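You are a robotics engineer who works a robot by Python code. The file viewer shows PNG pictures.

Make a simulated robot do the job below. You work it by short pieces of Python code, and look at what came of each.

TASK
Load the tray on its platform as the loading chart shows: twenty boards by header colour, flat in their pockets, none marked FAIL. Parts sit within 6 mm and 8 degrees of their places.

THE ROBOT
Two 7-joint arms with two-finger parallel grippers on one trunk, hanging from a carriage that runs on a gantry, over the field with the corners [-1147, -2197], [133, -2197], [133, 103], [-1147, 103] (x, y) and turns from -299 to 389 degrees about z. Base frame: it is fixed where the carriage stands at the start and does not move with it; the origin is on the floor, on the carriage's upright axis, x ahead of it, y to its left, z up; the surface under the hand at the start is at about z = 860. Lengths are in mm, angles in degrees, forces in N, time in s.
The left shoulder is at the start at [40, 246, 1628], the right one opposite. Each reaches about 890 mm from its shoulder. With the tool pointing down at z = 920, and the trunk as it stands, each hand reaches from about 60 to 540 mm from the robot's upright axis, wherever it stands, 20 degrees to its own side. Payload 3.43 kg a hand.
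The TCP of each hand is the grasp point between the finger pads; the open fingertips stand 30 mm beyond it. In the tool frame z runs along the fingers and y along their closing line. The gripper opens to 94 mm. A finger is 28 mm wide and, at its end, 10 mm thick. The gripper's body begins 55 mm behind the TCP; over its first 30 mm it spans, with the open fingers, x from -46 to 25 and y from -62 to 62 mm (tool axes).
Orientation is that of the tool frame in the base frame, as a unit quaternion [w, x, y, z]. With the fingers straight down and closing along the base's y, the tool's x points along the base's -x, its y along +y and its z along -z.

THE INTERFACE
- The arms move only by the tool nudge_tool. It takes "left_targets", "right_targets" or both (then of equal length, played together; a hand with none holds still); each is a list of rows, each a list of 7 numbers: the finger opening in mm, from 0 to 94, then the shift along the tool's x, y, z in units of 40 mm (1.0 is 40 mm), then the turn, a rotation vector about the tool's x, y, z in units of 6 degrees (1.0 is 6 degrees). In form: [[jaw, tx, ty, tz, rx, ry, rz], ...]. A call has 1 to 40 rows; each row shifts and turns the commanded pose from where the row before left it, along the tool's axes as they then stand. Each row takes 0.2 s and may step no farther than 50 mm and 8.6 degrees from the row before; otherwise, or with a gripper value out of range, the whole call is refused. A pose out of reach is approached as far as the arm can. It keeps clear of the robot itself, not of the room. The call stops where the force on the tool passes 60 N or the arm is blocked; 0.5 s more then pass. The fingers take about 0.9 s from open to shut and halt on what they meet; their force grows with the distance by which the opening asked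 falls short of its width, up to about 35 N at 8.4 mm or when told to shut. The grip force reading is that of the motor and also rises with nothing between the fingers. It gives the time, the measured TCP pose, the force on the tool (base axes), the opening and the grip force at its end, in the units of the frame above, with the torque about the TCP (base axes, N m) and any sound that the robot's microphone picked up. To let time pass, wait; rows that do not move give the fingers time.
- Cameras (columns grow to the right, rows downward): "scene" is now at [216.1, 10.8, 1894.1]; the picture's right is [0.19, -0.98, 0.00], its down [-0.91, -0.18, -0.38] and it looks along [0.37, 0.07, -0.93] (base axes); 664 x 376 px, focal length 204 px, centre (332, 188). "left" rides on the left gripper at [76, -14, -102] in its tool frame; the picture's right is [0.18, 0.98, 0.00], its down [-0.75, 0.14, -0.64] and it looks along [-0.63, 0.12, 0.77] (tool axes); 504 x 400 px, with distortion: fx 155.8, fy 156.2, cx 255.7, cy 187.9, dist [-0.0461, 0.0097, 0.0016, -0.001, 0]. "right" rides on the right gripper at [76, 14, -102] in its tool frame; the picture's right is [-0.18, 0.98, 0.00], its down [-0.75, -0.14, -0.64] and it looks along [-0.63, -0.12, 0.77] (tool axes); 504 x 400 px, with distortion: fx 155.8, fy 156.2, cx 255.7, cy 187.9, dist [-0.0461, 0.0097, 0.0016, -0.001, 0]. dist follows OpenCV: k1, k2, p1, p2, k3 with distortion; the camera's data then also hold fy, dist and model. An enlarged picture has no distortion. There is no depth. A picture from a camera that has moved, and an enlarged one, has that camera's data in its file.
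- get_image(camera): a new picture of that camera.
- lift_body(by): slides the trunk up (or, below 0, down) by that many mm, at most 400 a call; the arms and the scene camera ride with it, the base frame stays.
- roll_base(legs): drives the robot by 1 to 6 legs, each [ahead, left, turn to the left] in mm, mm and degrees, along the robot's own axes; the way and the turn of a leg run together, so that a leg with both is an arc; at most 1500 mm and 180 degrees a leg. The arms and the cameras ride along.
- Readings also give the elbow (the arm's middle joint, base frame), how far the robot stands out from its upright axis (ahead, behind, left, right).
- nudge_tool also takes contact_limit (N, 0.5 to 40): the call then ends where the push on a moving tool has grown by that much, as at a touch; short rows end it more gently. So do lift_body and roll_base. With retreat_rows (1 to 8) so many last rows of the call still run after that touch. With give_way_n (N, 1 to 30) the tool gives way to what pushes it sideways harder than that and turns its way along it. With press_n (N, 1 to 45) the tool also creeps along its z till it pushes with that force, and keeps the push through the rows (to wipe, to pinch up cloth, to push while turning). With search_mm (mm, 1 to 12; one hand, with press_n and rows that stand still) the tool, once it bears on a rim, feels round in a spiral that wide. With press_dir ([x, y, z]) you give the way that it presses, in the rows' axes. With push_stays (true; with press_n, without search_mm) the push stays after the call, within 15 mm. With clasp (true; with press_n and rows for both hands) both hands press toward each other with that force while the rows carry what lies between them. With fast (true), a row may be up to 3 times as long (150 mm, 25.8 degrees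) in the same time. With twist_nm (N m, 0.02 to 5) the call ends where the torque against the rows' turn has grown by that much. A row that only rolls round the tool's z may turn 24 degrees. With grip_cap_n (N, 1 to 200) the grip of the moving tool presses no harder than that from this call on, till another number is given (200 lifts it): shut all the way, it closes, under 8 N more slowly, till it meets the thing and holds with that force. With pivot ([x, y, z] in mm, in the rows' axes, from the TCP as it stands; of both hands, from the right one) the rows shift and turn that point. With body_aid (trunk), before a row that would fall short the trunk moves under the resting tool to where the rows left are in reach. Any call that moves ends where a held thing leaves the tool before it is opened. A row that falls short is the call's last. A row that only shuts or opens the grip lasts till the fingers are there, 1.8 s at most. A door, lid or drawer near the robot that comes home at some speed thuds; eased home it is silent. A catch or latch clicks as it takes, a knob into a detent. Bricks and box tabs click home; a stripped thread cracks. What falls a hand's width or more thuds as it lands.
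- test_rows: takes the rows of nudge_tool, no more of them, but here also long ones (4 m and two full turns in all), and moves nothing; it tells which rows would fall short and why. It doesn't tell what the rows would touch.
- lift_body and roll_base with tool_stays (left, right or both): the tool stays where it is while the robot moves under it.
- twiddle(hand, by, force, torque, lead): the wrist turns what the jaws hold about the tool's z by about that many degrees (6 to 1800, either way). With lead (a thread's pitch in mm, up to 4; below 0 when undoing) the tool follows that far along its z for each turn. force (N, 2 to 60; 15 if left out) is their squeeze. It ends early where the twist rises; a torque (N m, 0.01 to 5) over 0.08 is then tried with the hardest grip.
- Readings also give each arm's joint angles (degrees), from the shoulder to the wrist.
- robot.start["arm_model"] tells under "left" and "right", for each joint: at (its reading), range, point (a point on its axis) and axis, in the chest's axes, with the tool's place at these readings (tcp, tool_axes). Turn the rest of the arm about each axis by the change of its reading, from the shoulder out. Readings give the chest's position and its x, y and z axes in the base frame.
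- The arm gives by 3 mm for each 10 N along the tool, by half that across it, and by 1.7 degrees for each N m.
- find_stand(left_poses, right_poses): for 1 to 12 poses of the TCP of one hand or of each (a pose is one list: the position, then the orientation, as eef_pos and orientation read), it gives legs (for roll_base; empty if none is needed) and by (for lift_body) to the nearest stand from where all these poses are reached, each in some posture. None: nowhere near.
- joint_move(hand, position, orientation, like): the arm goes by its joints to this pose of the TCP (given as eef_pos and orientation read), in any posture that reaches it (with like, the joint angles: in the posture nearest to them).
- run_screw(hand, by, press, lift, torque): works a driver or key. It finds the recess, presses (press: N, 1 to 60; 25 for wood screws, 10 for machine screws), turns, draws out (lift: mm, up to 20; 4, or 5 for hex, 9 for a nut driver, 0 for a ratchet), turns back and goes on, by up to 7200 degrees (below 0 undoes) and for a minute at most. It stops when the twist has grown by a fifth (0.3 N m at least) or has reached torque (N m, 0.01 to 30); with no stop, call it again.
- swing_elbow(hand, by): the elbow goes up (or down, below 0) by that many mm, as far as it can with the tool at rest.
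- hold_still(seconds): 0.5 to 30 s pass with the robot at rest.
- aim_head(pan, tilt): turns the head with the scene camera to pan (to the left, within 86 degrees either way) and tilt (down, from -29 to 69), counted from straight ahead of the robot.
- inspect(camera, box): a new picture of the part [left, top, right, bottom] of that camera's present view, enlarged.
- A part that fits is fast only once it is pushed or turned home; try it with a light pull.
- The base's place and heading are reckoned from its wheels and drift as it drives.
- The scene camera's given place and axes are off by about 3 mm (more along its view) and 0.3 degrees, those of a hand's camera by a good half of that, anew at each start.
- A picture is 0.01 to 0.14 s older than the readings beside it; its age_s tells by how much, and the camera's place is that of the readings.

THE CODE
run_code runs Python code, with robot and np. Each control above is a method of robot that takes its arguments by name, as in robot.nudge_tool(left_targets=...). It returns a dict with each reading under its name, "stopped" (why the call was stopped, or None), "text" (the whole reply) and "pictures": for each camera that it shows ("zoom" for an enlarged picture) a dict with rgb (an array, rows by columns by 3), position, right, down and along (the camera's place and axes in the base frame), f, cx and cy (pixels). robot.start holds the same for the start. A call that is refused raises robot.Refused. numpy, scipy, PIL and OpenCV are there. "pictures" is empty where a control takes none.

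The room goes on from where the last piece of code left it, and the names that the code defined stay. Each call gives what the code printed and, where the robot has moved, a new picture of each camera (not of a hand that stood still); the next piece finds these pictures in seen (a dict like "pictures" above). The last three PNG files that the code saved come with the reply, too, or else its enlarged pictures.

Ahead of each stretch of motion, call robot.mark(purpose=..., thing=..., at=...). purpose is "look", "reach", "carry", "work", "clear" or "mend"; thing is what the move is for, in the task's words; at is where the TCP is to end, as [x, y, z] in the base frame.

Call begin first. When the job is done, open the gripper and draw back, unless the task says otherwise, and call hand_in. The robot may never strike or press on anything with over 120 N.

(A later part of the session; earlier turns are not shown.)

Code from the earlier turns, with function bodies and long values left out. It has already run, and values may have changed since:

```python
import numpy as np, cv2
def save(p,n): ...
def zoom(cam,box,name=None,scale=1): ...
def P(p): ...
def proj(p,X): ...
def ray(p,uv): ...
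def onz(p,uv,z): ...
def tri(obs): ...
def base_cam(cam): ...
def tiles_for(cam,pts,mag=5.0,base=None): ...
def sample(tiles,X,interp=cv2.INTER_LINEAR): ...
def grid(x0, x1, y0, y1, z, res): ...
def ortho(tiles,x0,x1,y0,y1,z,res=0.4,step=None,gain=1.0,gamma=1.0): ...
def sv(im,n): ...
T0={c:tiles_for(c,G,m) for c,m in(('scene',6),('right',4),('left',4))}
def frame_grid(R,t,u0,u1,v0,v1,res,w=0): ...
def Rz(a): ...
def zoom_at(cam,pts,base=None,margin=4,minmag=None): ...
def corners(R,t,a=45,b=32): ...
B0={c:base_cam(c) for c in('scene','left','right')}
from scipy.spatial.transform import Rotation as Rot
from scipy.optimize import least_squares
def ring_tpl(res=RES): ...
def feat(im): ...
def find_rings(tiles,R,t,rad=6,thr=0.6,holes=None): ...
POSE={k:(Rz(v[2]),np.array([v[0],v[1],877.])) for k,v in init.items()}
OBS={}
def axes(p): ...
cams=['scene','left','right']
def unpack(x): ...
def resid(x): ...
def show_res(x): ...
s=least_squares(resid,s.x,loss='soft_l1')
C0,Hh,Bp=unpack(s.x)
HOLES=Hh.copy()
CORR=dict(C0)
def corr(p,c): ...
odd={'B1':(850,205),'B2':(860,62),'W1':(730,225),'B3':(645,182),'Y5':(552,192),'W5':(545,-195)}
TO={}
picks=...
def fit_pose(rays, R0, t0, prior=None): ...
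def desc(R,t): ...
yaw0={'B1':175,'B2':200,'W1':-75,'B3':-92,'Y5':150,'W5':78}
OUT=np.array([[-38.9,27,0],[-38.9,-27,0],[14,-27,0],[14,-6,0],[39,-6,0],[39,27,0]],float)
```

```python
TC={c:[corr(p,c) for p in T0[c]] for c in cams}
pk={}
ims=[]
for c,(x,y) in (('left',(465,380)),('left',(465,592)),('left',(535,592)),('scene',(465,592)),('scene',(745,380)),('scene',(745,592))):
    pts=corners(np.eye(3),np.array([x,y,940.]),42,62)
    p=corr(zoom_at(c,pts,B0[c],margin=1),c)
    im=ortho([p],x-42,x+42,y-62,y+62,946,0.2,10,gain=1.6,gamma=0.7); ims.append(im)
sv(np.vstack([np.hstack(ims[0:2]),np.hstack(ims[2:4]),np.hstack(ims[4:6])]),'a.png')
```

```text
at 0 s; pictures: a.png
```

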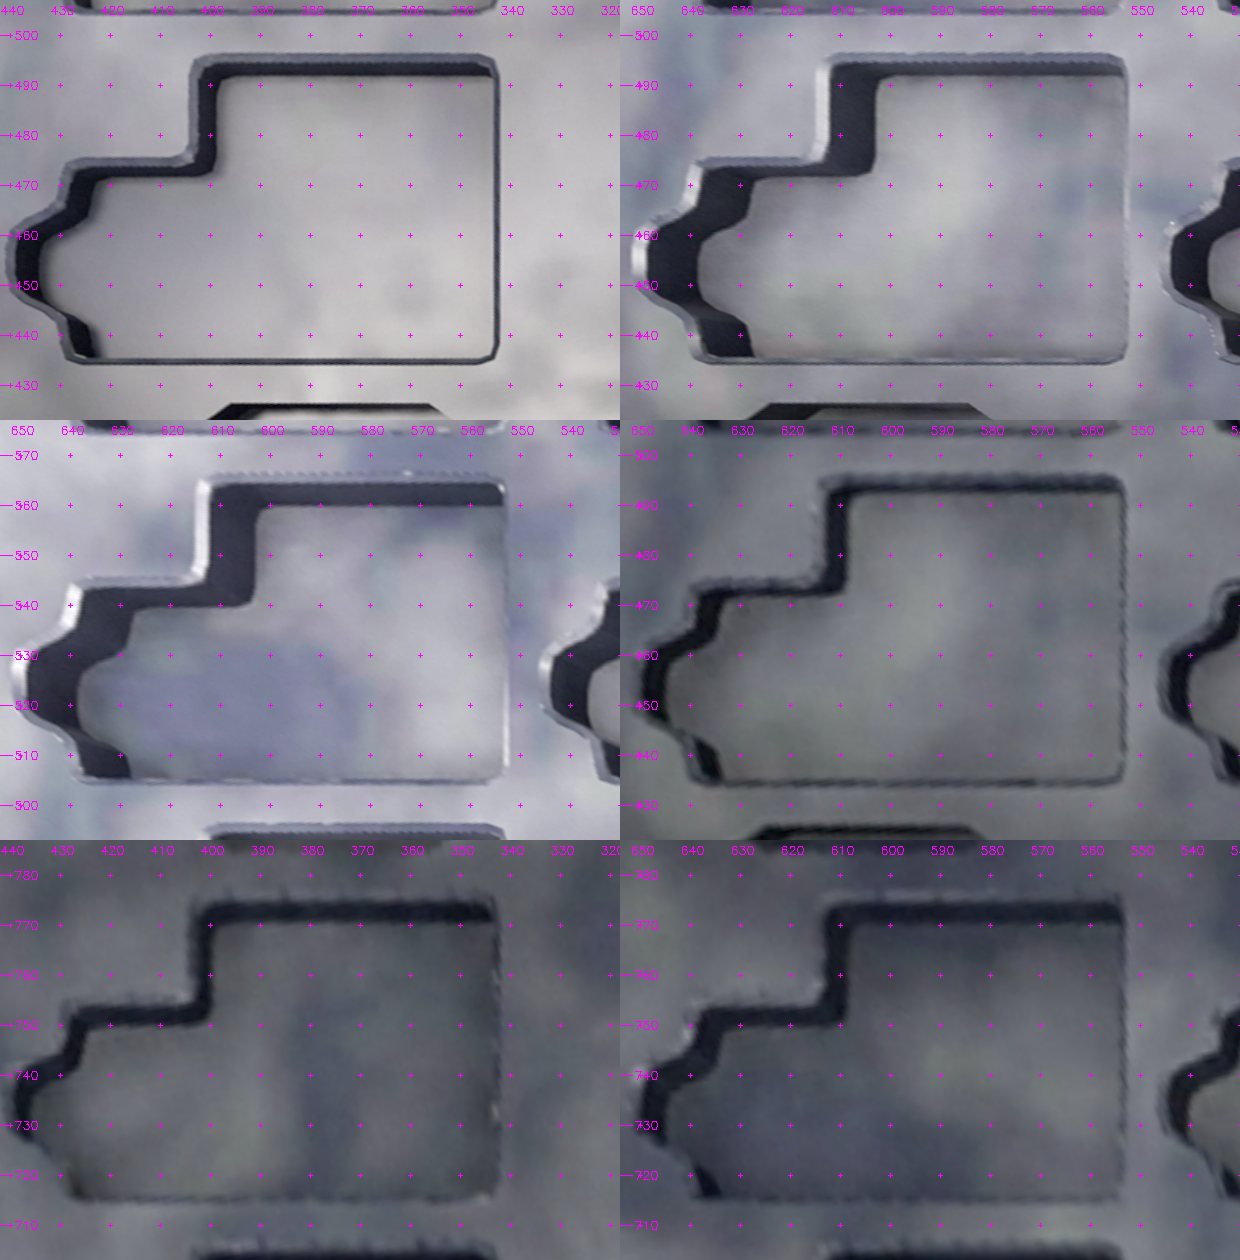

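```python
def q2R(q): return Rot.from_quat([q[1],q[2],q[3],q[0]]).as_matrix()
def R2q(R):
    q=Rot.from_matrix(R).as_quat(); return [float(q[3]),float(q[0]),float(q[1]),float(q[2])]
def tool(r,h='left'): return q2R(r[h+'_orientation']),np.array(r[h+'_eef_pos'],float)
def plane_view(tiles,O,ex,ey,a0,a1,b0,b1,res,step=5,gain=1.0,gamma=1.0):
    a=a0+(np.arange(int((a1-a0)/res))+.5)*res; b=b0+(np.arange(int((b1-b0)/res))+.5)*res
    Bb,Aa=np.meshgrid(b,a,indexing='ij'); X=O+Aa[...,None]*ex+Bb[...,None]*ey
    im=sample(tiles,X,cv2.INTER_CUBIC); im=np.clip(255*(np.clip(im*gain,0,255)/255)**gamma,0,255).astype('uint8').copy()
    if step:
      for x in np.arange(np.ceil(a0/step)*step,a1,step):
        for y in np.arange(np.ceil(b0/step)*step,b1,step):
            cv2.drawMarker(im,(int((x-a0)/res),int((y-b0)/res)),(255,0,255),0,5,1)
            if x==np.ceil(a0/step)*step: cv2.putText(im,'%d'%y,(2,int((y-b0)/res)+4),0,0.4,(255,255,0),1)
        cv2.putText(im,'%d'%x,(int((x-a0)/res)-8,12),0,0.4,(255,255,0),1)
    return im
Rt,tt=tool(robot.start,'left'); ims=[]
for sy in (47,-47):
    pts=np.array([[x,sy,z] for x in(-20,20) for z in(-25,36)])@Rt.T+tt
    p=zoom_at('left',pts,B0['left'])
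    for q in (p,corr(p,'left')):
        ims.append(plane_view([q],tt+Rt[:,1]*sy,Rt[:,0],Rt[:,2],-22,22,-25,40,0.12,gain=1.3,gamma=0.7))
sv(np.hstack(ims),'a.png')
# header side faces
ims=[]
for k,c,face in (('R5','left','v'),('R4','left','v'),('Y4','right','v-')):
    R,t=POSE[k]; p=corr(zoom_at(c,corners(R,t),B0[c]),c)
    v=26 if face=='v' else -5
    ims.append(plane_view([p],t+R[:,1]*v,R[:,0],-R[:,2],15,45,-18,5,0.07,step=2))
sv(np.hstack(ims),'b.png')
```

```text
at 0 s; pictures: a.png, b.png
```

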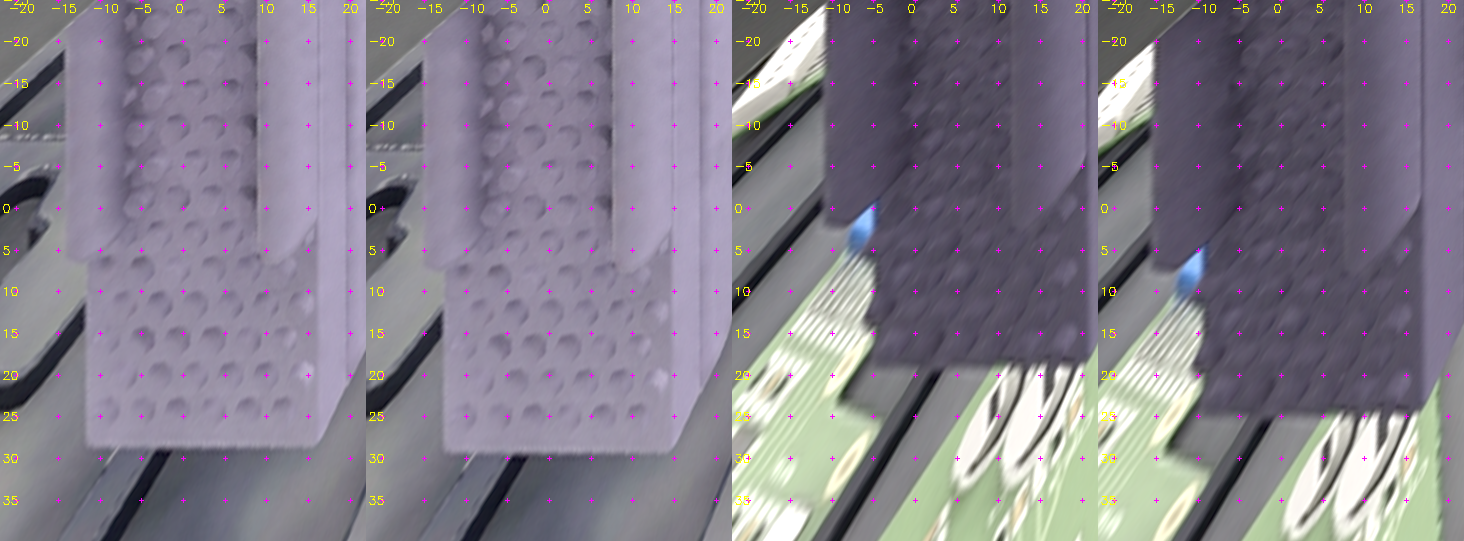

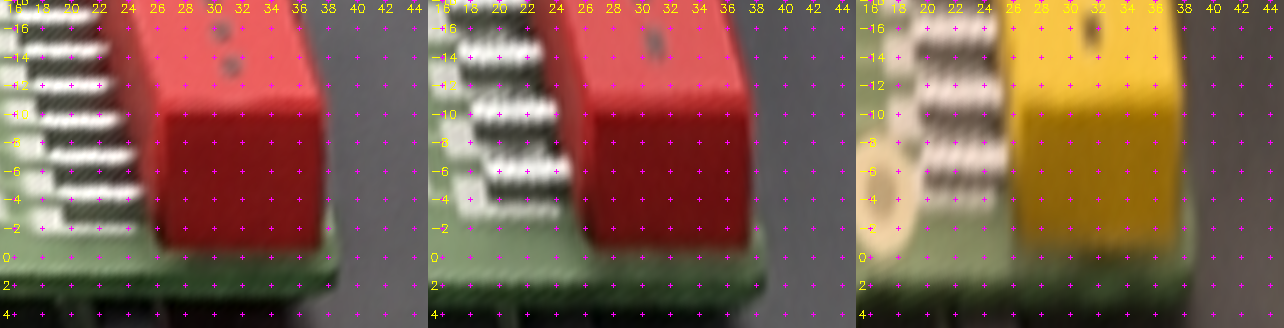

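```python
AM=robot.start['arm_model']['left']
qa=np.array(AM['at']);PT=np.array(AM['point']);AX=np.array(AM['axis']);RG=np.array(AM['range'])
def fk(q):
    R=np.eye(3);t=np.zeros(3);pts=[]
    for i in range(7):
        pts.append(R@PT[i]+t)
        Ri=Rot.from_rotvec(AX[i]/np.linalg.norm(AX[i])*np.radians(q[i]-qa[i])).as_matrix()
        t=t+R@(PT[i]-Ri@PT[i]);R=R@Ri
    return R@np.array(AM['tool_axes']).T,R@np.array(AM['tcp'])+t,np.array(pts)
def ik(R,t,stand,q0=None,w=0.02):
    bx,by,th,cz=stand; Rb=Rz(th); Rl=Rb.T@R; tl=Rb.T@(t-np.array([bx,by,cz]))
    q0=np.clip(qa if q0 is None else q0,RG[:,0]+3.1,RG[:,1]-3.1)
    def f(q):
        A,b,_=fk(q); return np.r_[b-tl,Rot.from_matrix(A@Rl.T).as_rotvec()*200,w*(q-q0)*[.2,.2,.2,.1,1,.1,.05]]
    s=least_squares(f,q0,bounds=(RG[:,0]+3,RG[:,1]-3),max_nfev=60)
    return s.x,np.linalg.norm(s.fun[:6]),fk(s.x)[2]@Rb.T+np.array([bx,by,cz])
HC=np.array([32.0,10.5,0]); TIPH=3.5
# tool in the board frame: x=+v, y=+u, z=-w
GU=np.array([[0,1,0],[1,0,0],[0,0,-1]],float).T
def grasp(R,t,G=GU,h=TIPH): return R@G, t+R@(HC+np.array([0,0,h+30]))
def pocket0(r,c): return Rz(90),np.array([465.2+70*(4-r),385.5+105.3*(3-c),941.6])
for stand in ((133,0,-35,1400),(133,103,-35,1400),(133,50,-40,1380)):
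    print(stand)
    for k in POSE:
        if k in('YF','BF','W1','B3'): continue
        R,t=grasp(*POSE[k]); 
        q,e,pts=ik(R,t,stand); print(' ',k,np.round(t),'err %.1f'%e,np.round(q),'elbow',np.round(pts[3]))
    for r,c in((0,0),(1,0),(2,0),(4,0),(0,1),(0,3),(4,3)):
        R,t=grasp(*pocket0(r,c)); q,e,pts=ik(R,t,stand); print(' ',(r,c),np.round(t),'err %.1f'%e,np.round(q),'elbow',np.round(pts[3]))
```

```text
(133, 0, -35, 1400)
  B5 [417. 138. 911.] err 0.0 [-49. -10.   9. 136.   3. -86. 111.] elbow [  83.  266. 1159.]
  R3 [480.  85. 911.] err 0.0 [-34.  -3.   5. 129.   2. -95. -61.] elbow [ 164.  261. 1103.]
  R4 [481.   8. 911.] err 0.0 [-25.   5.  -9. 124.   2. -98. -46.] elbow [ 225.  265. 1081.]
  R5 [ 481. -144.  911.] err 0.0 [  -4.    2.  -27.  106.    2. -101.  -31.] elbow [ 312.  174. 1060.]
  Y4 [574.  84. 911.] err 0.0 [ -18.   -4.   14.  118.    2. -100.  -72.] elbow [ 236.  208. 1069.]
  B4 [510. -12. 911.] err 0.0 [ -19.    3.   -9.  119.    2. -100.  132.] elbow [ 250.  238. 1070.]
  R2 [510. -87. 911.] err 0.0 [  -9.    3.  -18.  111.    2. -101.  139.] elbow [ 294.  201. 1061.]
  Y1 [668.  84. 911.] err 0.0 [  -3.   -1.   19.  104.    2. -101.  -77.] elbow [ 320.  178. 1060.]
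  Y2 [604. -12. 911.] err 0.0 [  -7.    0.    1.  108.    3. -101.  120.] elbow [ 302.  185. 1060.]
  Y3 [668. -67. 911.] err 0.0 [   7.    0.    0.   93.    2. -100.  -56.] elbow [ 370.  138. 1068.]
  W4 [ 668. -142.  911.] err 0.0 [ 15.  -2.  -7.  82.   2. -98. -49.] elbow [ 398.   99. 1082.]
  R1 [761. -66. 911.] err 0.0 [ 21.   2.   6.  74.   2. -96. -62.] elbow [ 442.  106. 1097.]
  W3 [ 791. -176.  911.] err 0.0 [ 40.  -1.  -1.  45.   3. -85. 117.] elbow [ 502.   34. 1161.]
  W2 [772. 119. 911.] err 0.0 [ 11.   6.  26.  86.   3. -99. -45.] elbow [ 413.  166. 1077.]
  B1 [820. 211. 905.] err 0.0 [ 24.   9.  53.  70.   3. -97.  65.] elbow [ 477.  154. 1106.]
  B2 [843.  45. 915.] err 0.0 [ 38.  12.  20.  46.   3. -99. 118.] elbow [ 539.  118. 1158.]
  Y5 [520. 211. 903.] err 4.9 [ -10.  -20.   50.  118.   53. -112.  -13.] elbow [ 225.  123. 1075.]
  W5 [ 539. -166.  907.] err 0.0 [  7.   9. -35.  99.   2. -96.  58.] elbow [ 380.  171. 1068.]
  (0, 0) [735. 733. 975.] err 27.0 [  6.  66.  84.  10.  -0. -71. -52.] elbow [ 503.  433. 1289.]
  (1, 0) [665. 733. 975.] err 0.0 [ -3.  60.  94.  19.   2. -80. -59.] elbow [ 477.  439. 1260.]
  (2, 0) [595. 733. 975.] err 0.0 [ -7.  45. 100.  47.   3. -92. -65.] elbow [ 429.  411. 1184.]
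  (4, 0) [455. 733. 975.] err 0.0 [ -13.   31.  113.   66.    3. -100.  -78.] elbow [ 362.  384. 1135.]
  (0, 1) [735. 628. 975.] err 0.0 [  8.  43.  78.  49.   3. -93. -49.] elbow [ 486.  365. 1178.]
  (0, 3) [735. 418. 975.] err 0.0 [   8.   17.   62.   89.    3. -107.  -31.] elbow [ 424.  247. 1088.]
  (4, 3) [455. 418. 975.] err 0.0 [  -1.  -17.   91.  128.    4. -111.  -60.] elbow [ 261.  127. 1067.]
(133, 103, -35, 1400)
  B5 [417. 138. 911.] err 0.0 [-36.  11. -15. 131.   2. -93. 143.] elbow [ 200.  428. 1112.]
  R3 [480.  85. 911.] err 0.0 [-22.   6. -13. 121.   2. -99. -41.] elbow [ 244.  359. 1075.]
  R4 [481.   8. 911.] err 0.0 [ -10.    5.  -23.  113.    2. -101.  -33.] elbow [ 290.  314. 1062.]
  R5 [ 481. -144.  911.] err 0.0 [ 10.  -6. -33.  88.   2. -99. -25.] elbow [ 345.  191. 1074.]
  Y4 [574.  84. 911.] err 0.0 [ -10.    1.   -2.  111.    2. -101.  -55.] elbow [ 287.  301. 1061.]
  B4 [510. -12. 911.] err 0.0 [  -5.    2.  -21.  107.    2. -101.  144.] elbow [ 308.  285. 1060.]
  R2 [510. -87. 911.] err 0.0 [   5.   -2.  -27.   96.    2. -101.  148.] elbow [ 338.  230. 1065.]
  Y1 [668.  84. 911.] err 0.0 [   3.    1.    6.   97.    2. -101.  -63.] elbow [ 353.  259. 1064.]
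  Y2 [604. -12. 911.] err 0.0 [   4.   -0.  -10.   96.    2. -101.  132.] elbow [ 349.  243. 1065.]
  Y3 [668. -67. 911.] err 0.0 [ 19.  -3.  -9.  78.   2. -97. -46.] elbow [ 407.  185. 1090.]
  W4 [ 668. -142.  911.] err 0.0 [ 29.  -7. -13.  62.   2. -92. -41.] elbow [ 433.  133. 1121.]
  R1 [761. -66. 911.] err 0.0 [ 33.  -2.  -2.  57.   2. -90. -53.] elbow [ 474.  152. 1133.]
  W3 [ 791. -176.  911.] err 20.9 [ 60.  -7.  -4.  10.  -0. -66. 127.] elbow [ 532.   69. 1258.]
  W2 [772. 119. 911.] err 0.0 [ 17.   5.  14.  80.   2. -97. -33.] elbow [ 430.  239. 1086.]
  B1 [820. 211. 905.] err 0.0 [ 25.   3.  44.  72.   3. -95.  76.] elbow [ 463.  220. 1104.]
  B2 [843.  45. 915.] err 0.0 [ 51.   9.  13.  26.   3. -90. 127.] elbow [ 568.  169. 1212.]
  Y5 [520. 211. 903.] err 0.0 [ -15.  -20.   28.  120.   67. -106.   -7.] elbow [ 203.  230. 1080.]
  W5 [ 539. -166.  907.] err 0.0 [ 20.  -2. -40.  79.   2. -93.  62.] elbow [ 401.  179. 1090.]
  (0, 0) [735. 733. 975.] err 0.0 [  8.  44.  78.  48.   3. -93. -49.] elbow [ 487.  470. 1180.]
  (1, 0) [665. 733. 975.] err 0.0 [   2.   34.   85.   66.    3. -100.  -54.] elbow [ 440.  450. 1136.]
  (2, 0) [595. 733. 975.] err 0.0 [  -2.   26.   92.   78.    3. -104.  -60.] elbow [ 401.  432. 1110.]
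  (4, 0) [455. 733. 975.] err 0.0 [  -5.   15.  106.   92.    4. -108.  -74.] elbow [ 341.  399. 1083.]
  (0, 1) [735. 628. 975.] err 0.0 [   8.   28.   71.   73.    3. -102.  -41.] elbow [ 455.  403. 1118.]
  (0, 3) [735. 418. 975.] err 0.0 [   6.   10.   51.   98.    3. -109.  -19.] elbow [ 399.  315. 1074.]
  (4, 3) [455. 418. 975.] err 0.0 [ -30.  -20.   49.  138.   37. -107.  -52.] elbow [ 135.  288. 1106.]
(133, 50, -40, 1380)
  B5 [417. 138. 911.] err 0.0 [-50.  -0.   0. 139.   2. -89. 129.] elbow [ 137.  366. 1138.]
  R3 [480.  85. 911.] err 0.0 [-33.   0.  -0. 131.   2. -98. -50.] elbow [ 202.  317. 1079.]
  R4 [481.   8. 911.] err 0.0 [ -22.    5.  -12.  125.    2. -102.  -38.] elbow [ 264.  295. 1055.]
  R5 [ 481. -144.  911.] err 0.0 [   0.    0.  -27.  104.    2. -104.  -26.] elbow [ 337.  184. 1041.]
  Y4 [574.  84. 911.] err 0.0 [ -18.   -3.   11.  121.    2. -103.  -65.] elbow [ 257.  251. 1048.]
  B4 [510. -12. 911.] err 0.0 [ -16.    4.  -11.  120.    2. -104.  139.] elbow [ 284.  265. 1046.]
  R2 [510. -87. 911.] err 0.0 [  -5.    2.  -19.  110.    2. -105.  145.] elbow [ 323.  217. 1040.]
  Y1 [668.  84. 911.] err 0.0 [  -3.   -0.   19.  108.    2. -105.  -71.] elbow [ 334.  212. 1040.]
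  Y2 [604. -12. 911.] err 0.0 [  -5.    1.    0.  109.    2. -105.  126.] elbow [ 327.  214. 1040.]
  Y3 [668. -67. 911.] err 0.0 [   9.    1.    0.   94.    2. -103.  -51.] elbow [ 390.  160. 1051.]
  W4 [ 668. -142.  911.] err 0.0 [  18.   -2.   -6.   82.    2. -100.  -44.] elbow [ 417.  117. 1068.]
  R1 [761. -66. 911.] err 0.0 [ 22.   3.   6.  76.   2. -98. -58.] elbow [ 456.  128. 1079.]
  W3 [ 791. -176.  911.] err 0.0 [ 42.  -0.   0.  45.   3. -87. 121.] elbow [ 513.   52. 1149.]
  W2 [772. 119. 911.] err 0.0 [  10.    6.   27.   90.    3. -102.  -40.] elbow [ 420.  194. 1055.]
  B1 [820. 211. 905.] err 0.0 [  22.    7.   54.   79.    3. -101.   69.] elbow [ 472.  170. 1078.]
  B2 [843.  45. 915.] err 0.0 [  36.   12.   22.   53.    3. -103.  121.] elbow [ 540.  139. 1130.]
  Y5 [520. 211. 903.] err 7.2 [ -17.  -20.   41.  124.   63. -112.   -9.] elbow [ 206.  184. 1061.]
  W5 [ 539. -166.  907.] err 0.0 [ 10.   7. -34.  97.   2. -99.  61.] elbow [ 403.  177. 1051.]
  (0, 0) [735. 733. 975.] err 0.0 [ -2.  60.  93.  23.   3. -83. -54.] elbow [ 516.  454. 1238.]
  (1, 0) [665. 733. 975.] err 0.0 [ -6.  44.  99.  51.   3. -96. -59.] elbow [ 466.  430. 1162.]
  (2, 0) [595. 733. 975.] err 0.0 [  -9.   36.  104.   64.    3. -101.  -65.] elbow [ 427.  414. 1127.]
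  (4, 0) [455. 733. 975.] err 0.0 [ -13.   24.  117.   79.    4. -106.  -78.] elbow [ 365.  390. 1093.]
  (0, 1) [735. 628. 975.] err 0.0 [   3.   36.   83.   65.    3. -101.  -48.] elbow [ 481.  373. 1125.]
  (0, 3) [735. 418. 975.] err 0.0 [   5.   13.   65.   98.    3. -112.  -28.] elbow [ 422.  268. 1059.]
  (4, 3) [455. 418. 975.] err 5.6 [ -22.  -20.   70.  135.   39. -112.  -67.] elbow [ 177.  219. 1072.]
at 0 s; pictures: none, as the robot has not moved
```

```python
def evalstand(stand,ks,ps,show=False):
    Q=[];E=[];EL=[]
    for nm,(R,t) in [(k,grasp(*POSE[k])) for k in ks]+[(p,grasp(*pocket0(*p))) for p in ps]+[(p,grasp(*pocket0(*p),h=70)) for p in ps if p[0]==4]:
        q,e,pts=ik(R,t,stand);Q.append(q);E.append(e);EL.append(pts[3])
        if show: print(' ',nm,np.round(t),'err %.1f'%e,np.round(q),'elbow',np.round(pts[3]))
    Q=np.array(Q); print(stand,'maxerr %.1f'%max(E),'min',np.round(Q.min(0)),'max',np.round(Q.max(0)),'elbow zmin',round(min(e[2] for e in EL)))
kA=['B5','R5','Y3','W5','W2','B4','R2'];pA=[(4,3),(4,0),(3,0),(0,2),(1,1),(4,2),(2,0)]
for st in ((100,40,-15,1450),(133,40,-12,1440),(133,30,-15,1450),(133,50,-20,1450),(133,20,0,1420),(133,40,-5,1420)): evalstand(st,kA,pA)
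kB=['R1','W4','W3','B2','B1','W2'];pB=[(0,0),(1,0),(0,1),(0,3),(1,2),(2,0)]
for st in ((133,80,-40,1370),(133,70,-45,1380),(133,80,-45,1390),(133,100,-55,1400),(133,103,-60,1400)): evalstand(st,kB,pB)
```

```text
(100, 40, -15, 1450) maxerr 7.6 min [ -23.  -12.  -48.   37.    0. -112.  -64.] max [ 40.  37.  75. 128.   3. -77. 135.] elbow zmin 1110
(133, 40, -12, 1440) maxerr 12.6 min [ -25.  -13.  -53.   49.    0. -112.  -66.] max [ 34.  33.  74. 132.   3. -83. 138.] elbow zmin 1100
(133, 30, -15, 1450) maxerr 7.7 min [ -29.  -15.  -51.   50.    0. -112.  -68.] max [ 30.  35.  79. 131.   3. -83. 138.] elbow zmin 1110
(133, 50, -20, 1450) maxerr 7.3 min [ -30.  -19.  -49.   58.    0. -112.  -69.] max [ 27.  32.  86. 134.   3. -83. 140.] elbow zmin 1110
(133, 20, 0, 1420) maxerr 22.0 min [ -18.  -20.  -58.   28.  -10. -112.  -61.] max [ 47.  33.  55. 128.   3. -76. 133.] elbow zmin 1081
(133, 40, -5, 1420) maxerr 22.6 min [ -19.  -19.  -56.   40.    0. -112.  -62.] max [ 41.  31.  62. 133.   3. -81. 136.] elbow zmin 1080
(133, 80, -40, 1370) maxerr 7.8 min [  -7.   -3.   -8.   37.    0. -112.  -63.] max [ 48.  50. 102. 103.   3. -85. 124.] elbow zmin 1043
(133, 70, -45, 1380) maxerr 1.9 min [ -13.   -0.   -3.   34.    0. -112.  -66.] max [ 40.  54. 111. 101.   3. -88. 122.] elbow zmin 1051
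(133, 80, -45, 1390) maxerr 0.0 min [ -11.   -1.   -3.   37.    2. -111.  -65.] max [ 42.  51. 110. 100.   3. -86. 123.] elbow zmin 1062
(133, 100, -55, 1400) maxerr 0.0 min [ -23.    2.    6.   34.    2. -110.  -68.] max [ 34.  49. 125. 102.   4. -86. 123.] elbow zmin 1066
(133, 103, -60, 1400) maxerr 0.0 min [ -33.    2.   11.   26.    2. -110.  -70.] max [ 29.  49. 132. 101.   4. -83. 122.] elbow zmin 1064
at 0 s; pictures: none, as the robot has not moved
```

```python
kA=['B5','R5','Y3','W5','W2','B4','R2','B1'];pA=[(4,3),(4,0),(3,0),(0,2),(1,1),(4,2),(1,0),(0,1),(0,0)]
for st in ((133,103,-25,1470),(133,103,-30,1460)): evalstand(st,kA,pA,True)
kB=['R1','W4','W3','B2'];pB=[(0,3),(2,2),(1,3),(1,2)]
for st in ((133,0,-40,1440),(133,-20,-35,1450)): evalstand(st,kB,pB,True)
ims=[]
for z in (975,985,995):
    ims.append(np.hstack([ortho(TC[c],385,445,240,330,z,0.2,10,gain=1.5,gamma=.7) for c in('scene','left')]))
sv(np.vstack(ims),'a.png')
```

```text
B5 [417. 138. 911.] err 0.0 [-26.  12. -23. 115.   2. -86. 140.] elbow [ 187.  412. 1157.]
  R5 [ 481. -144.  911.] err 0.0 [ 15. -12. -39.  66.   2. -85. -28.] elbow [ 331.  181. 1160.]
  Y3 [668. -67. 911.] err 0.0 [ 28.  -9. -16.  51.   2. -81. -47.] elbow [ 412.  174. 1190.]
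  W5 [ 539. -166.  907.] err 0.0 [ 25. -12. -47.  55.   3. -78.  59.] elbow [ 377.  159. 1183.]
  W2 [772. 119. 911.] err 0.0 [ 27.   2.   4.  55.   2. -82. -32.] elbow [ 441.  243. 1181.]
  B4 [510. -12. 911.] err 0.0 [  1.  -1. -29.  89.   2. -90. 141.] elbow [ 296.  278. 1132.]
  R2 [510. -87. 911.] err 0.0 [ 10.  -7. -34.  76.   2. -88. 145.] elbow [ 325.  221. 1145.]
  B1 [820. 211. 905.] err 0.0 [ 34.   4.  34.  45.   2. -78.  77.] elbow [ 479.  256. 1205.]
  (4, 3) [455. 418. 975.] err 0.0 [-25. -20.  41. 126.  23. -95. -42.] elbow [ 129.  270. 1164.]
  (4, 0) [455. 733. 975.] err 0.0 [ -1.  12.  91.  86.   3. -98. -69.] elbow [ 311.  401. 1145.]
  (3, 0) [525. 733. 975.] err 0.0 [  2.  17.  83.  79.   3. -96. -62.] elbow [ 340.  422. 1156.]
  (0, 2) [735. 523. 975.] err 0.0 [ 13.  15.  47.  75.   3. -95. -27.] elbow [ 406.  370. 1163.]
  (1, 1) [665. 628. 975.] err 0.0 [  9.  17.  62.  76.   3. -96. -41.] elbow [ 384.  399. 1161.]
  (4, 2) [455. 523. 975.] err 0.0 [ -6. -18.  72. 118.   4. -99. -52.] elbow [ 217.  251. 1140.]
  (1, 0) [665. 733. 975.] err 0.0 [ 12.  32.  69.  54.   3. -88. -50.] elbow [ 422.  468. 1208.]
  (0, 1) [735. 628. 975.] err 0.0 [ 17.  26.  55.  60.   3. -90. -37.] elbow [ 438.  422. 1194.]
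  (0, 0) [735. 733. 975.] err 0.0 [ 26.  46.  57.  25.   2. -76. -45.] elbow [ 483.  500. 1282.]
  (4, 3) [ 455.  418. 1042.] err 0.0 [ -24.  -20.   44.  136.   12. -106.  -34.] elbow [ 132.  270. 1163.]
  (4, 0) [ 455.  733. 1042.] err 0.0 [  -1.   13.   91.   95.    3. -108.  -69.] elbow [ 313.  411. 1148.]
  (4, 2) [ 455.  523. 1042.] err 0.0 [  -7.  -16.   72.  127.    4. -110.  -51.] elbow [ 221.  263. 1137.]
(133, 103, -25, 1470) maxerr 0.0 min [ -26.  -20.  -47.   25.    2. -110.  -69.] max [ 34.  46.  91. 136.  23. -76. 145.] elbow zmin 1132
  B5 [417. 138. 911.] err 0.0 [-31.  11. -19. 118.   2. -86. 142.] elbow [ 194.  418. 1157.]
  R5 [ 481. -144.  911.] err 0.0 [ 12.  -9. -36.  73.   2. -89. -26.] elbow [ 337.  186. 1141.]
  Y3 [668. -67. 911.] err 0.0 [ 23.  -6. -13.  61.   2. -85. -47.] elbow [ 409.  180. 1163.]
  W5 [ 539. -166.  907.] err 0.0 [ 22.  -7. -44.  63.   3. -82.  61.] elbow [ 388.  168. 1160.]
  W2 [772. 119. 911.] err 0.0 [ 21.   3.   9.  64.   2. -86. -32.] elbow [ 435.  241. 1157.]
  B4 [510. -12. 911.] err 0.0 [ -2.   1. -25.  94.   2. -92. 143.] elbow [ 301.  283. 1120.]
  R2 [510. -87. 911.] err 0.0 [  7.  -4. -30.  82.   2. -90. 146.] elbow [ 330.  226. 1129.]
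  B1 [820. 211. 905.] err 0.0 [ 29.   4.  39.  55.   2. -83.  76.] elbow [ 472.  240. 1178.]
  (4, 3) [455. 418. 975.] err 0.0 [-26. -20.  43. 128.  38. -97. -54.] elbow [ 135.  275. 1158.]
  (4, 0) [455. 733. 975.] err 0.0 [ -2.  13.  99.  87.   3. -99. -72.] elbow [ 327.  396. 1137.]
  (3, 0) [525. 733. 975.] err 0.0 [ -1.  18.  91.  80.   3. -98. -64.] elbow [ 353.  414. 1147.]
  (0, 2) [735. 523. 975.] err 0.0 [ 10.  15.  55.  79.   3. -98. -29.] elbow [ 412.  359. 1148.]
  (1, 1) [665. 628. 975.] err 0.0 [  6.  18.  70.  79.   3. -97. -44.] elbow [ 394.  388. 1149.]
  (4, 2) [455. 523. 975.] err 0.0 [  -3.  -19.   82.  120.    4. -101.  -56.] elbow [ 238.  235. 1130.]
  (1, 0) [665. 733. 975.] err 0.0 [  7.  33.  77.  56.   3. -90. -52.] elbow [ 431.  458. 1196.]
  (0, 1) [735. 628. 975.] err 0.0 [ 12.  26.  63.  64.   3. -93. -39.] elbow [ 445.  411. 1179.]
  (0, 0) [735. 733. 975.] err 0.0 [ 17.  45.  68.  33.   2. -80. -47.] elbow [ 486.  486. 1256.]
  (4, 3) [ 455.  418. 1042.] err 0.0 [ -27.  -20.   47.  138.   23. -108.  -42.] elbow [ 134.  278. 1159.]
  (4, 0) [ 455.  733. 1042.] err 0.0 [  -3.   14.   99.   95.    3. -110.  -72.] elbow [ 328.  407. 1140.]
  (4, 2) [ 455.  523. 1042.] err 0.0 [  -4.  -16.   81.  128.    4. -112.  -56.] elbow [ 242.  249. 1127.]
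(133, 103, -30, 1460) maxerr 0.0 min [ -31.  -20.  -44.   33.    2. -112.  -72.] max [ 29.  45.  99. 138.  38. -80. 146.] elbow zmin 1120
  R1 [761. -66. 911.] err 0.0 [ 18.   4.  11.  73.   2. -91. -63.] elbow [ 441.  100. 1127.]
  W4 [ 668. -142.  911.] err 0.0 [ 12.  -0.  -2.  81.   2. -93. -49.] elbow [ 396.   97. 1115.]
  W3 [ 791. -176.  911.] err 0.0 [ 36.   2.   3.  45.   3. -81. 117.] elbow [ 504.   29. 1186.]
  B2 [843.  45. 915.] err 0.0 [ 34.  15.  26.  44.   3. -95. 117.] elbow [ 543.  110. 1187.]
  (0, 3) [735. 418. 975.] err 0.0 [   5.   16.   70.   85.    3. -102.  -34.] elbow [ 427.  230. 1124.]
  (2, 2) [595. 523. 975.] err 0.0 [  -1.   11.   92.   93.    3. -103.  -55.] elbow [ 376.  239. 1113.]
  (1, 3) [665. 418. 975.] err 0.0 [   1.    6.   75.   98.    3. -104.  -39.] elbow [ 376.  207. 1107.]
  (1, 2) [665. 523. 975.] err 0.0 [   1.   18.   85.   82.    3. -101.  -49.] elbow [ 415.  263. 1128.]
(133, 0, -40, 1440) maxerr 0.0 min [  -1.   -0.   -2.   44.    2. -104.  -63.] max [ 36.  18.  92.  98.   3. -81. 117.] elbow zmin 1107
  R1 [761. -66. 911.] err 0.0 [ 20.   3.   8.  68.   2. -88. -64.] elbow [ 438.   92. 1143.]
  W4 [ 668. -142.  911.] err 0.0 [ 13.  -1.  -5.  77.   2. -91. -51.] elbow [ 390.   89. 1127.]
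  W3 [ 791. -176.  911.] err 0.0 [ 40.  -0.   1.  37.   3. -77. 116.] elbow [ 506.   18. 1212.]
  B2 [843.  45. 915.] err 0.0 [ 40.  15.  21.  33.   3. -89. 116.] elbow [ 553.  106. 1221.]
  (0, 3) [735. 418. 975.] err 0.0 [  8.  17.  64.  80.   3. -99. -33.] elbow [ 425.  231. 1139.]
  (2, 2) [595. 523. 975.] err 0.0 [   0.   12.   86.   89.    3. -101.  -54.] elbow [ 370.  241. 1126.]
  (1, 3) [665. 418. 975.] err 0.0 [   2.    8.   70.   93.    3. -102.  -38.] elbow [ 372.  209. 1120.]
  (1, 2) [665. 523. 975.] err 0.0 [  3.  20.  79.  78.   3. -98. -48.] elbow [ 411.  265. 1144.]
(133, -20, -35, 1450) maxerr 0.0 min [   0.   -1.   -5.   33.    2. -102.  -64.] max [ 40.  20.  86.  93.   3. -77. 116.] elbow zmin 1120
at 0 s; pictures: a.png
```

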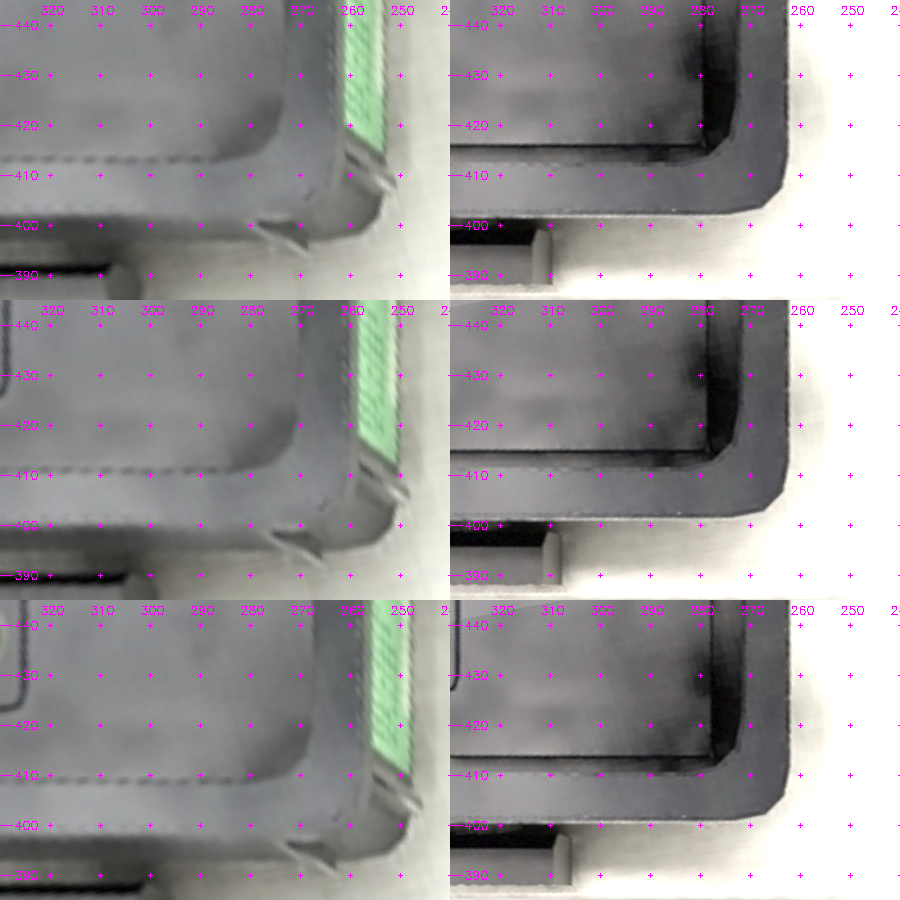

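```python
def tipshots(r,op):
    Rt,tt=tool(r); b=base_cam('left'); out=[]
    for s_ in (1,-1):
        pts=np.array([[x,s_*op/2+d*s_,z] for x in(-16,16) for z in(12,33) for d in (0,6)])@Rt.T+tt
        out.append(zoom_at('left',pts,b))
    return out
TIP94=tipshots(robot.start,94)
ims=[]
for p in TIP94:
    im=np.asarray(p['rgb']).astype('uint8'); print(p['f'],p['cx'],p['cy'],im.shape)
    ims.append(cv2.resize(im,None,fx=1.5,fy=1.5,interpolation=cv2.INTER_CUBIC))
sv(np.hstack(ims),'a.png')
r=robot.hold_still.__doc__; print(r)
Rt,tt=tool(robot.start); p=B0['left']; print((p['position']-tt)@Rt, axes(p)@Rt)
Rt,tt=tool(robot.start,'right'); p=B0['right']; print((p['position']-tt)@Rt)
```

```text
917.9 -56.7 282.0 (396, 504, 3)
927.9 584.0 383.1 (396, 504, 3)
None
[  77.1  -14.4 -103.1] [[ 0.18  0.98  0.  ]
 [-0.75  0.14 -0.64]
 [-0.63  0.12  0.77]]
[  76.2   14.3 -101.7]
at 0 s; pictures: a.png
```

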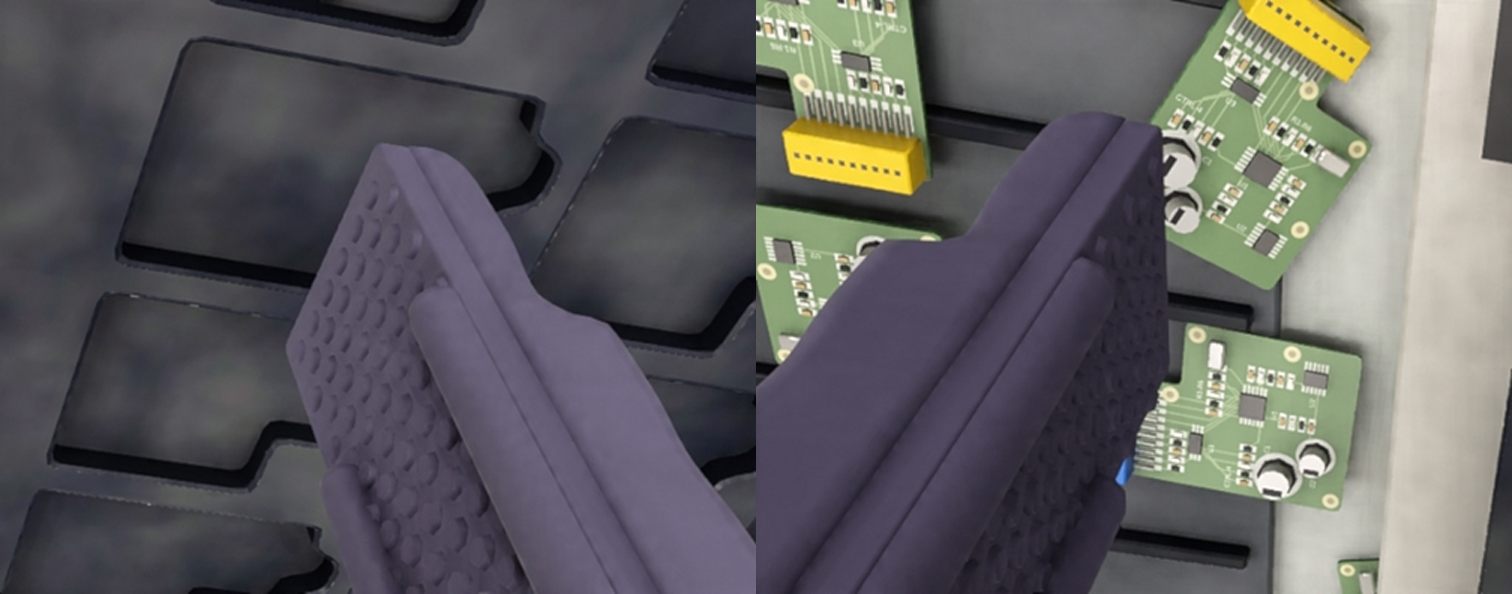

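```python
from scipy.ndimage import gaussian_filter1d
from scipy.spatial.transform import Slerp
def brief(r,h='left'):
    R,t=tool(r,h); e=Rot.from_matrix(R@np.diag([-1,1,-1])).as_euler('ZYX',degrees=True)
    print('t=%.1f'%r['clock'],h,t,'ypr',e,'open',r[h+'_opening'],'grip',r[h+'_grip_force'],'F',r[h+'_ft_force'],'q',r[h+'_joint angles'],'elbow',r[h+'_elbow'],'stopped',r['stopped'])
def path(wps,vmax=46,wmax=8.0,round_mm=14,ease=2.0):
    # wps: list of (R,t); corners rounded; returns poses, one a row
    T=[];Q=[]
    for (Ra,ta),(Rb,tb) in zip(wps[:-1],wps[1:]):
        ang=np.degrees(np.linalg.norm(Rot.from_matrix(Ra.T@Rb).as_rotvec()))
        n=max(2,int(np.ceil(max(np.linalg.norm(tb-ta),ang*2))))
        s=np.arange(n)/n; T.append(ta+s[:,None]*(tb-ta)); Q.append(Slerp([0,1],Rot.from_matrix([Ra,Rb]))(s).as_quat())
    T=np.vstack(T+[wps[-1][1][None]]);Q=np.vstack(Q+[Rot.from_matrix(wps[-1][0]).as_quat()[None]])
    for i in range(1,len(Q)):
        if Q[i]@Q[i-1]<0: Q[i]*=-1
    A=np.hstack([T,Q])
    if round_mm and len(wps)>2:
        m=len(A)-1; E=np.vstack([2*A[0]-A[m:0:-1],A,2*A[-1]-A[-2::-1]]); A=gaussian_filter1d(E,round_mm,axis=0,mode='nearest')[m:2*m+1]
    T=A[:,:3];RR=Rot.from_quat(A[:,3:])
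    d=np.maximum(np.linalg.norm(np.diff(T,axis=0),axis=1)/vmax,np.degrees((RR[:-1].inv()*RR[1:]).magnitude())/wmax)+1e-9
    S=np.r_[0,np.cumsum(d)]; L=S[-1]
    ta=min(ease,np.sqrt(L*ease)) if ease else 0
    N=max(1,int(np.ceil(L+ta if L>=ease else 2*ta)))
    tt=np.linspace(0,N,N*50+1); v=np.minimum(1,np.minimum(tt,N-tt)/max(min(ta,N/2),1e-6)); c=np.r_[0,np.cumsum((v[1:]+v[:-1])/2)]; s=(c/c[-1]*L)[50::50]
    s=np.clip(s,0,L); Ts=np.stack([np.interp(s,S,T[:,k]) for k in range(3)],1); Rs=Slerp(S,RR)(s).as_matrix()
    Ts[-1]=wps[-1][1];Rs[-1]=wps[-1][0]
    return list(zip(Rs,Ts))
def rows_of(start,poses,jaw):
    R,t=start; rows=[]; jaw=np.broadcast_to(jaw,(len(poses),))
    for (Rn,tn),j in zip(poses,jaw):
        rows.append([float(j)]+[float(v) for v in R.T@(tn-t)/40]+[float(v) for v in np.degrees(Rot.from_matrix(R.T@Rn).as_rotvec())/6]); R,t=Rn,tn
    return rows
DOWN=np.diag([-1.,1,-1])
robot.mark(purpose='reach',thing='boards on the rack',at=[621,218,1137])
r=robot.roll_base(legs=[[117,40,-10]]); print(r['text'])
```

```text
clock: 1.5
left_eef_pos: [620.9, 218.8, 1138.6]
left_orientation: [0.0, 0.087, 0.996, 0.001]
left_ft_force: [-0.1, 0.5, -1.1]
left_torque: [0.02, 0.0, 0.02]
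left_opening: 93.9
left_grip_force: 0.1
left_joint angles: [5.1, 0.7, 2.8, 95.2, 2.3, -100.3, -5.1]
left_elbow: [264.0, 257.0, 1293.9]
right_eef_pos: [685.3, -256.1, 1176.1]
right_orientation: [0.0, 0.087, 0.996, 0.0]
right_ft_force: [-0.5, -0.4, -0.5]
right_torque: [-0.01, -0.03, -0.04]
right_opening: 93.9
right_grip_force: 0.0
right_joint angles: [32.6, -3.5, -5.7, 63.2, 1.4, -95.9, 5.3]
right_elbow: [323.8, -232.8, 1359.5]
trunk travel left (down, up): [-781.0, 0.0]
robot x, y, heading: [119.6, 31.2, -9.9]
stands out: [654.0, 94.0, 334.0, 307.0]
chest position: [117.4, 29.3, 1628.3]
chest axes: [[0.9847, -0.1741, 0.0001], [0.1741, 0.9847, 0.0], [-0.0001, 0.0, 1.0]]
head pan, tilt: [10.9, 67.8]
at 2 s; pictures: scene, right, left
```

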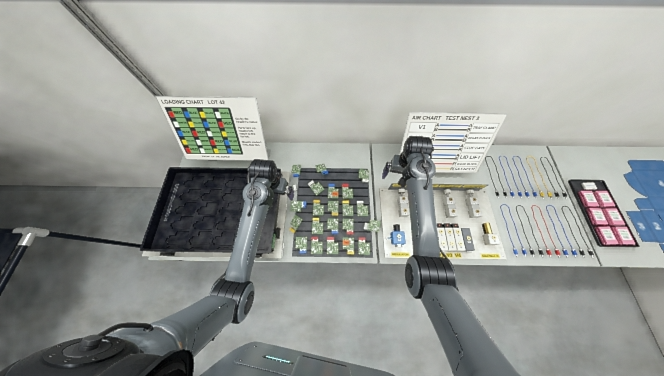

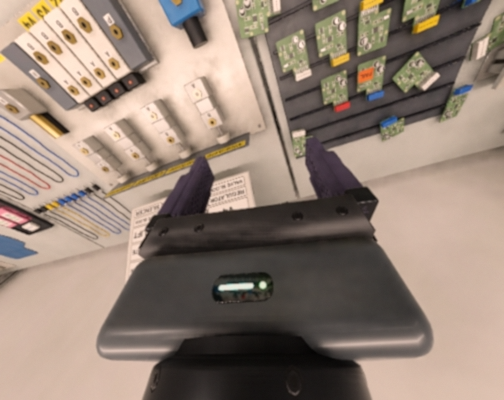

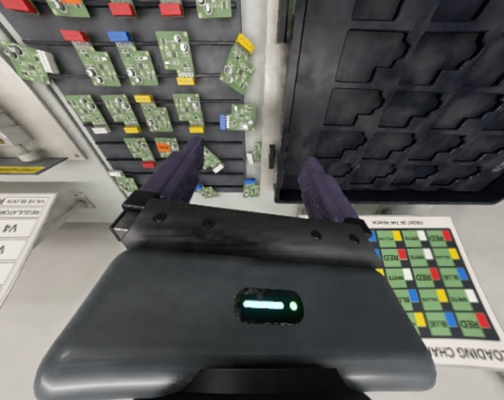

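```python
SHOTS=[]
def shoot(cam,ks,r=None,rad=6,thr=0.72,poses=None,base=None,store=True):
    poses=poses or POSE
    base=base or base_cam(cam); H,W=base['rgb'].shape[:2]; obs={}; tl={}
    for k in ks:
        R,t=poses[k]; pts=corners(R,t); uv=proj(base,pts)
        if ((pts-base['position'])@base['along']).min()<10 or uv[:,0].mean()<0 or uv[:,0].mean()>W or uv[:,1].mean()<0 or uv[:,1].mean()>H: continue
        p=zoom_at(cam,pts,base,margin=2); q=corr(p,cam); tl[k]=q
        o=find_rings([q],R,t,rad=rad,thr=thr)
        if o: obs[k]=o
    sh=dict(cam=cam,base={a:b for a,b in base.items() if a!='rgb'},obs=obs,tool=tool(r,'left') if r else None,tiles=tl)
    if store: SHOTS.append(sh)
    return sh
def rep(sh):
    for k,o in sh['obs'].items(): print('  ',k,' '.join('%d(%.2f):%.1f,%.1f'%(i,v['s'],*(v['X']-(POSE[k][0]@HOLES[i]+POSE[k][1]))[:2]) for i,v in o.items()))
r1=r
s1=shoot('left',['R3','R4','Y4','B4','R2','Y1','Y3','W4','R1','W2','B3','Y5','W5','B1','B2','W1'],r1,rad=4); rep(s1)
s2=shoot('right',['Y1','Y2','Y3','W4','R1','W3','W2','B2','B1','W1','B3'],r1,rad=4); print('right'); rep(s2)
Rt,tt=tool(r1); print((s1['base']['position']-tt)@Rt)
```

```text
Y4 0(0.96):0.7,0.5 1(0.98):0.8,0.4 2(0.96):0.8,0.4 3(0.77):0.8,0.4
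   B4 0(0.97):0.9,0.4 1(0.98):0.8,0.4 2(0.95):0.8,0.4 3(0.82):0.9,0.5
   R2 0(0.98):0.8,0.3 1(0.98):0.8,0.4 2(0.95):0.8,0.3 3(0.80):0.8,0.4
   Y1 0(0.95):0.8,0.3 1(0.99):0.8,0.3 2(0.97):0.8,0.3 3(0.83):1.0,0.3
   Y3 0(0.96):0.7,0.4 1(0.99):0.7,0.3 2(0.98):0.7,0.4 3(0.83):0.8,0.3
   W4 0(0.97):0.7,0.4 1(0.99):0.7,0.3 2(0.97):0.8,0.3 3(0.83):0.9,0.3
   R1 0(0.98):0.9,0.4 1(0.99):0.9,0.3 2(0.93):1.0,0.3 3(0.83):1.1,0.3
   W2 2(0.97):0.9,0.5 3(0.83):1.0,0.5
   B3 0(0.97):0.9,0.5 1(0.98):0.8,0.5 2(0.96):1.0,0.6 3(0.83):0.8,0.7
   Y5 0(0.98):0.9,0.5 1(0.99):0.9,0.6 2(0.95):0.8,0.5 3(0.82):0.8,0.5
   W5 0(0.97):0.7,0.4 1(0.99):0.8,0.4 2(0.96):0.8,0.4
   B1 0(0.96):1.1,0.5 1(0.99):1.0,0.5
   B2 0(0.83):0.7,0.9 1(0.98):1.2,0.9 2(0.97):1.3,1.1 3(0.86):1.2,1.3
   W1 2(0.97):0.9,0.6 3(0.86):0.9,0.6
right
   Y2 0(0.97):-0.3,0.4 1(0.99):-0.2,0.3 2(0.96):-0.2,0.4 3(0.86):-0.3,0.5
   Y3 0(0.98):-0.3,0.5 1(0.99):-0.3,0.5 2(0.97):-0.3,0.5 3(0.82):-0.3,0.4
   W4 0(0.98):-0.4,0.6 1(0.99):-0.4,0.6 2(0.97):-0.4,0.6 3(0.82):-0.4,0.5
   R1 0(0.98):-0.4,0.4 1(0.99):-0.5,0.4 2(0.97):-0.5,0.4 3(0.84):-0.4,0.3
   W3 0(0.98):-0.8,0.3 3(0.90):-0.7,0.4
   W2 0(0.95):-0.2,0.1 1(0.98):-0.3,0.1 2(0.94):-0.3,0.0 3(0.82):-0.2,0.0
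   B2 0(0.94):-1.0,-1.5 1(0.98):-0.3,-1.2 2(0.95):-0.1,-0.9
   B1 0(0.96):-0.3,0.1 1(0.96):-0.4,-0.5 2(0.91):-0.5,-0.6 3(0.85):-0.2,-0.3
[  77.53  -15.17 -101.62]
at 2 s; pictures: 122_zoom.png, 123_zoom.png, 124_zoom.png
```

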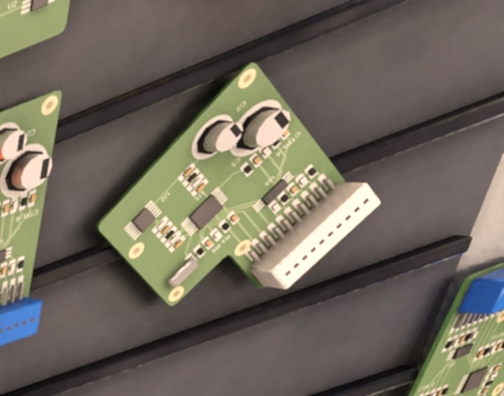

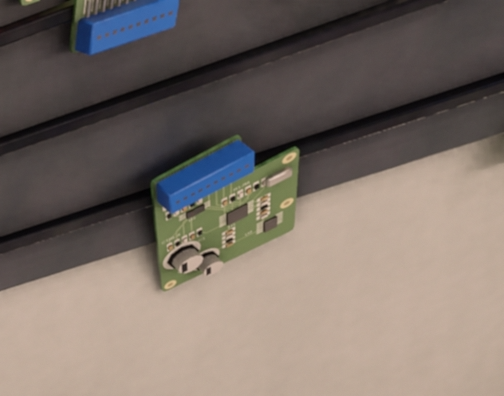

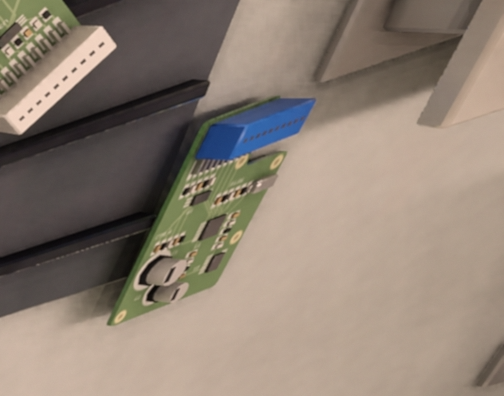

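```python
def pad(poses,n): return poses+[poses[-1]]*(n-len(poses))
CAM_IN_TOOL=np.array([76.5,-14.3,-102.0]); CAM_AX=axes(B0['left'])@DOWN
def tool_from_cam(b):
    R=axes(b).T@CAM_AX; return R,np.array(b['position'],float)-R@CAM_IN_TOOL
L0=tool_from_cam(s1['base']); R0=tool(r1,'right'); print(L0)
Rg,tg=grasp(*POSE['R3']); hov=(Rg,tg+np.array([0,0,28+157.]))
pl=path([L0,hov]); prr=path([R0,(R0[0],np.array([358,-346,1176.]))])
n=max(len(pl),len(prr)); pl=pad(pl,n);prr=pad(prr,n)
jl=np.interp(np.arange(n),[0,n-5],[94,24])
rl=rows_of(L0,pl,jl); rr=rows_of(R0,prr,94)
print(n,robot.test_rows(left_targets=rl,right_targets=rr)['text'])
```

```text
(array([[-0.98,  0.17,  0.  ],
       [ 0.17,  0.98, -0.  ],
       [-0.  , -0.  , -1.  ]]), array([ 619.73,  217.84, 1138.21]))
12 right hand would fall short: row 5, 6, 7, 8, 9, 10 (row 5: the arm would meet the robot's body; short by 41.0 mm and 0.0 degrees; another posture of the arm reaches the last pose; with body_aid the robot looks for a place from which the rows are in reach)
at 2 s; pictures: scene
```

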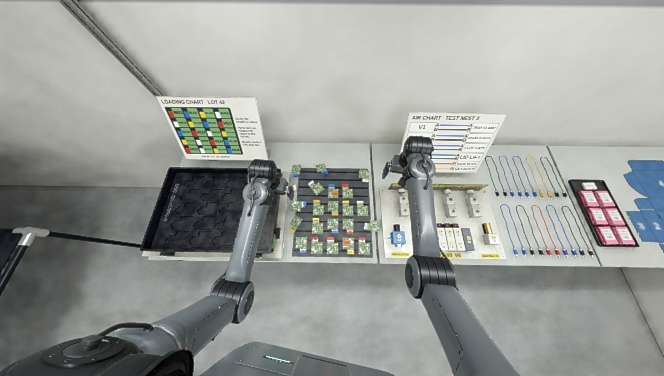

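```python
for via,end in ((None,[400,-480,1176]),([580,-420,1176],[380,-480,1176]),([600,-450,1176],[360,-500,1190]),(None,[440,-520,1190]),([620,-450,1190],[420,-560,1200])):
    w=[R0]+([(R0[0],np.array(via,float))] if via else [])+[(R0[0],np.array(end,float))]
    prr=path(w,round_mm=50); rr=rows_of(R0,prr,94)
    print(via,end,len(rr),robot.test_rows(right_targets=rr)['text'])
```

```text
None [400, -480, 1176] 10 every row is in reach
[580, -420, 1176] [380, -480, 1176] 11 every row is in reach
[600, -450, 1176] [360, -500, 1190] 12 every row is in reach
None [440, -520, 1190] 10 every row is in reach
[620, -450, 1190] [420, -560, 1200] 12 every row is in reach
at 2 s; pictures: scene
```

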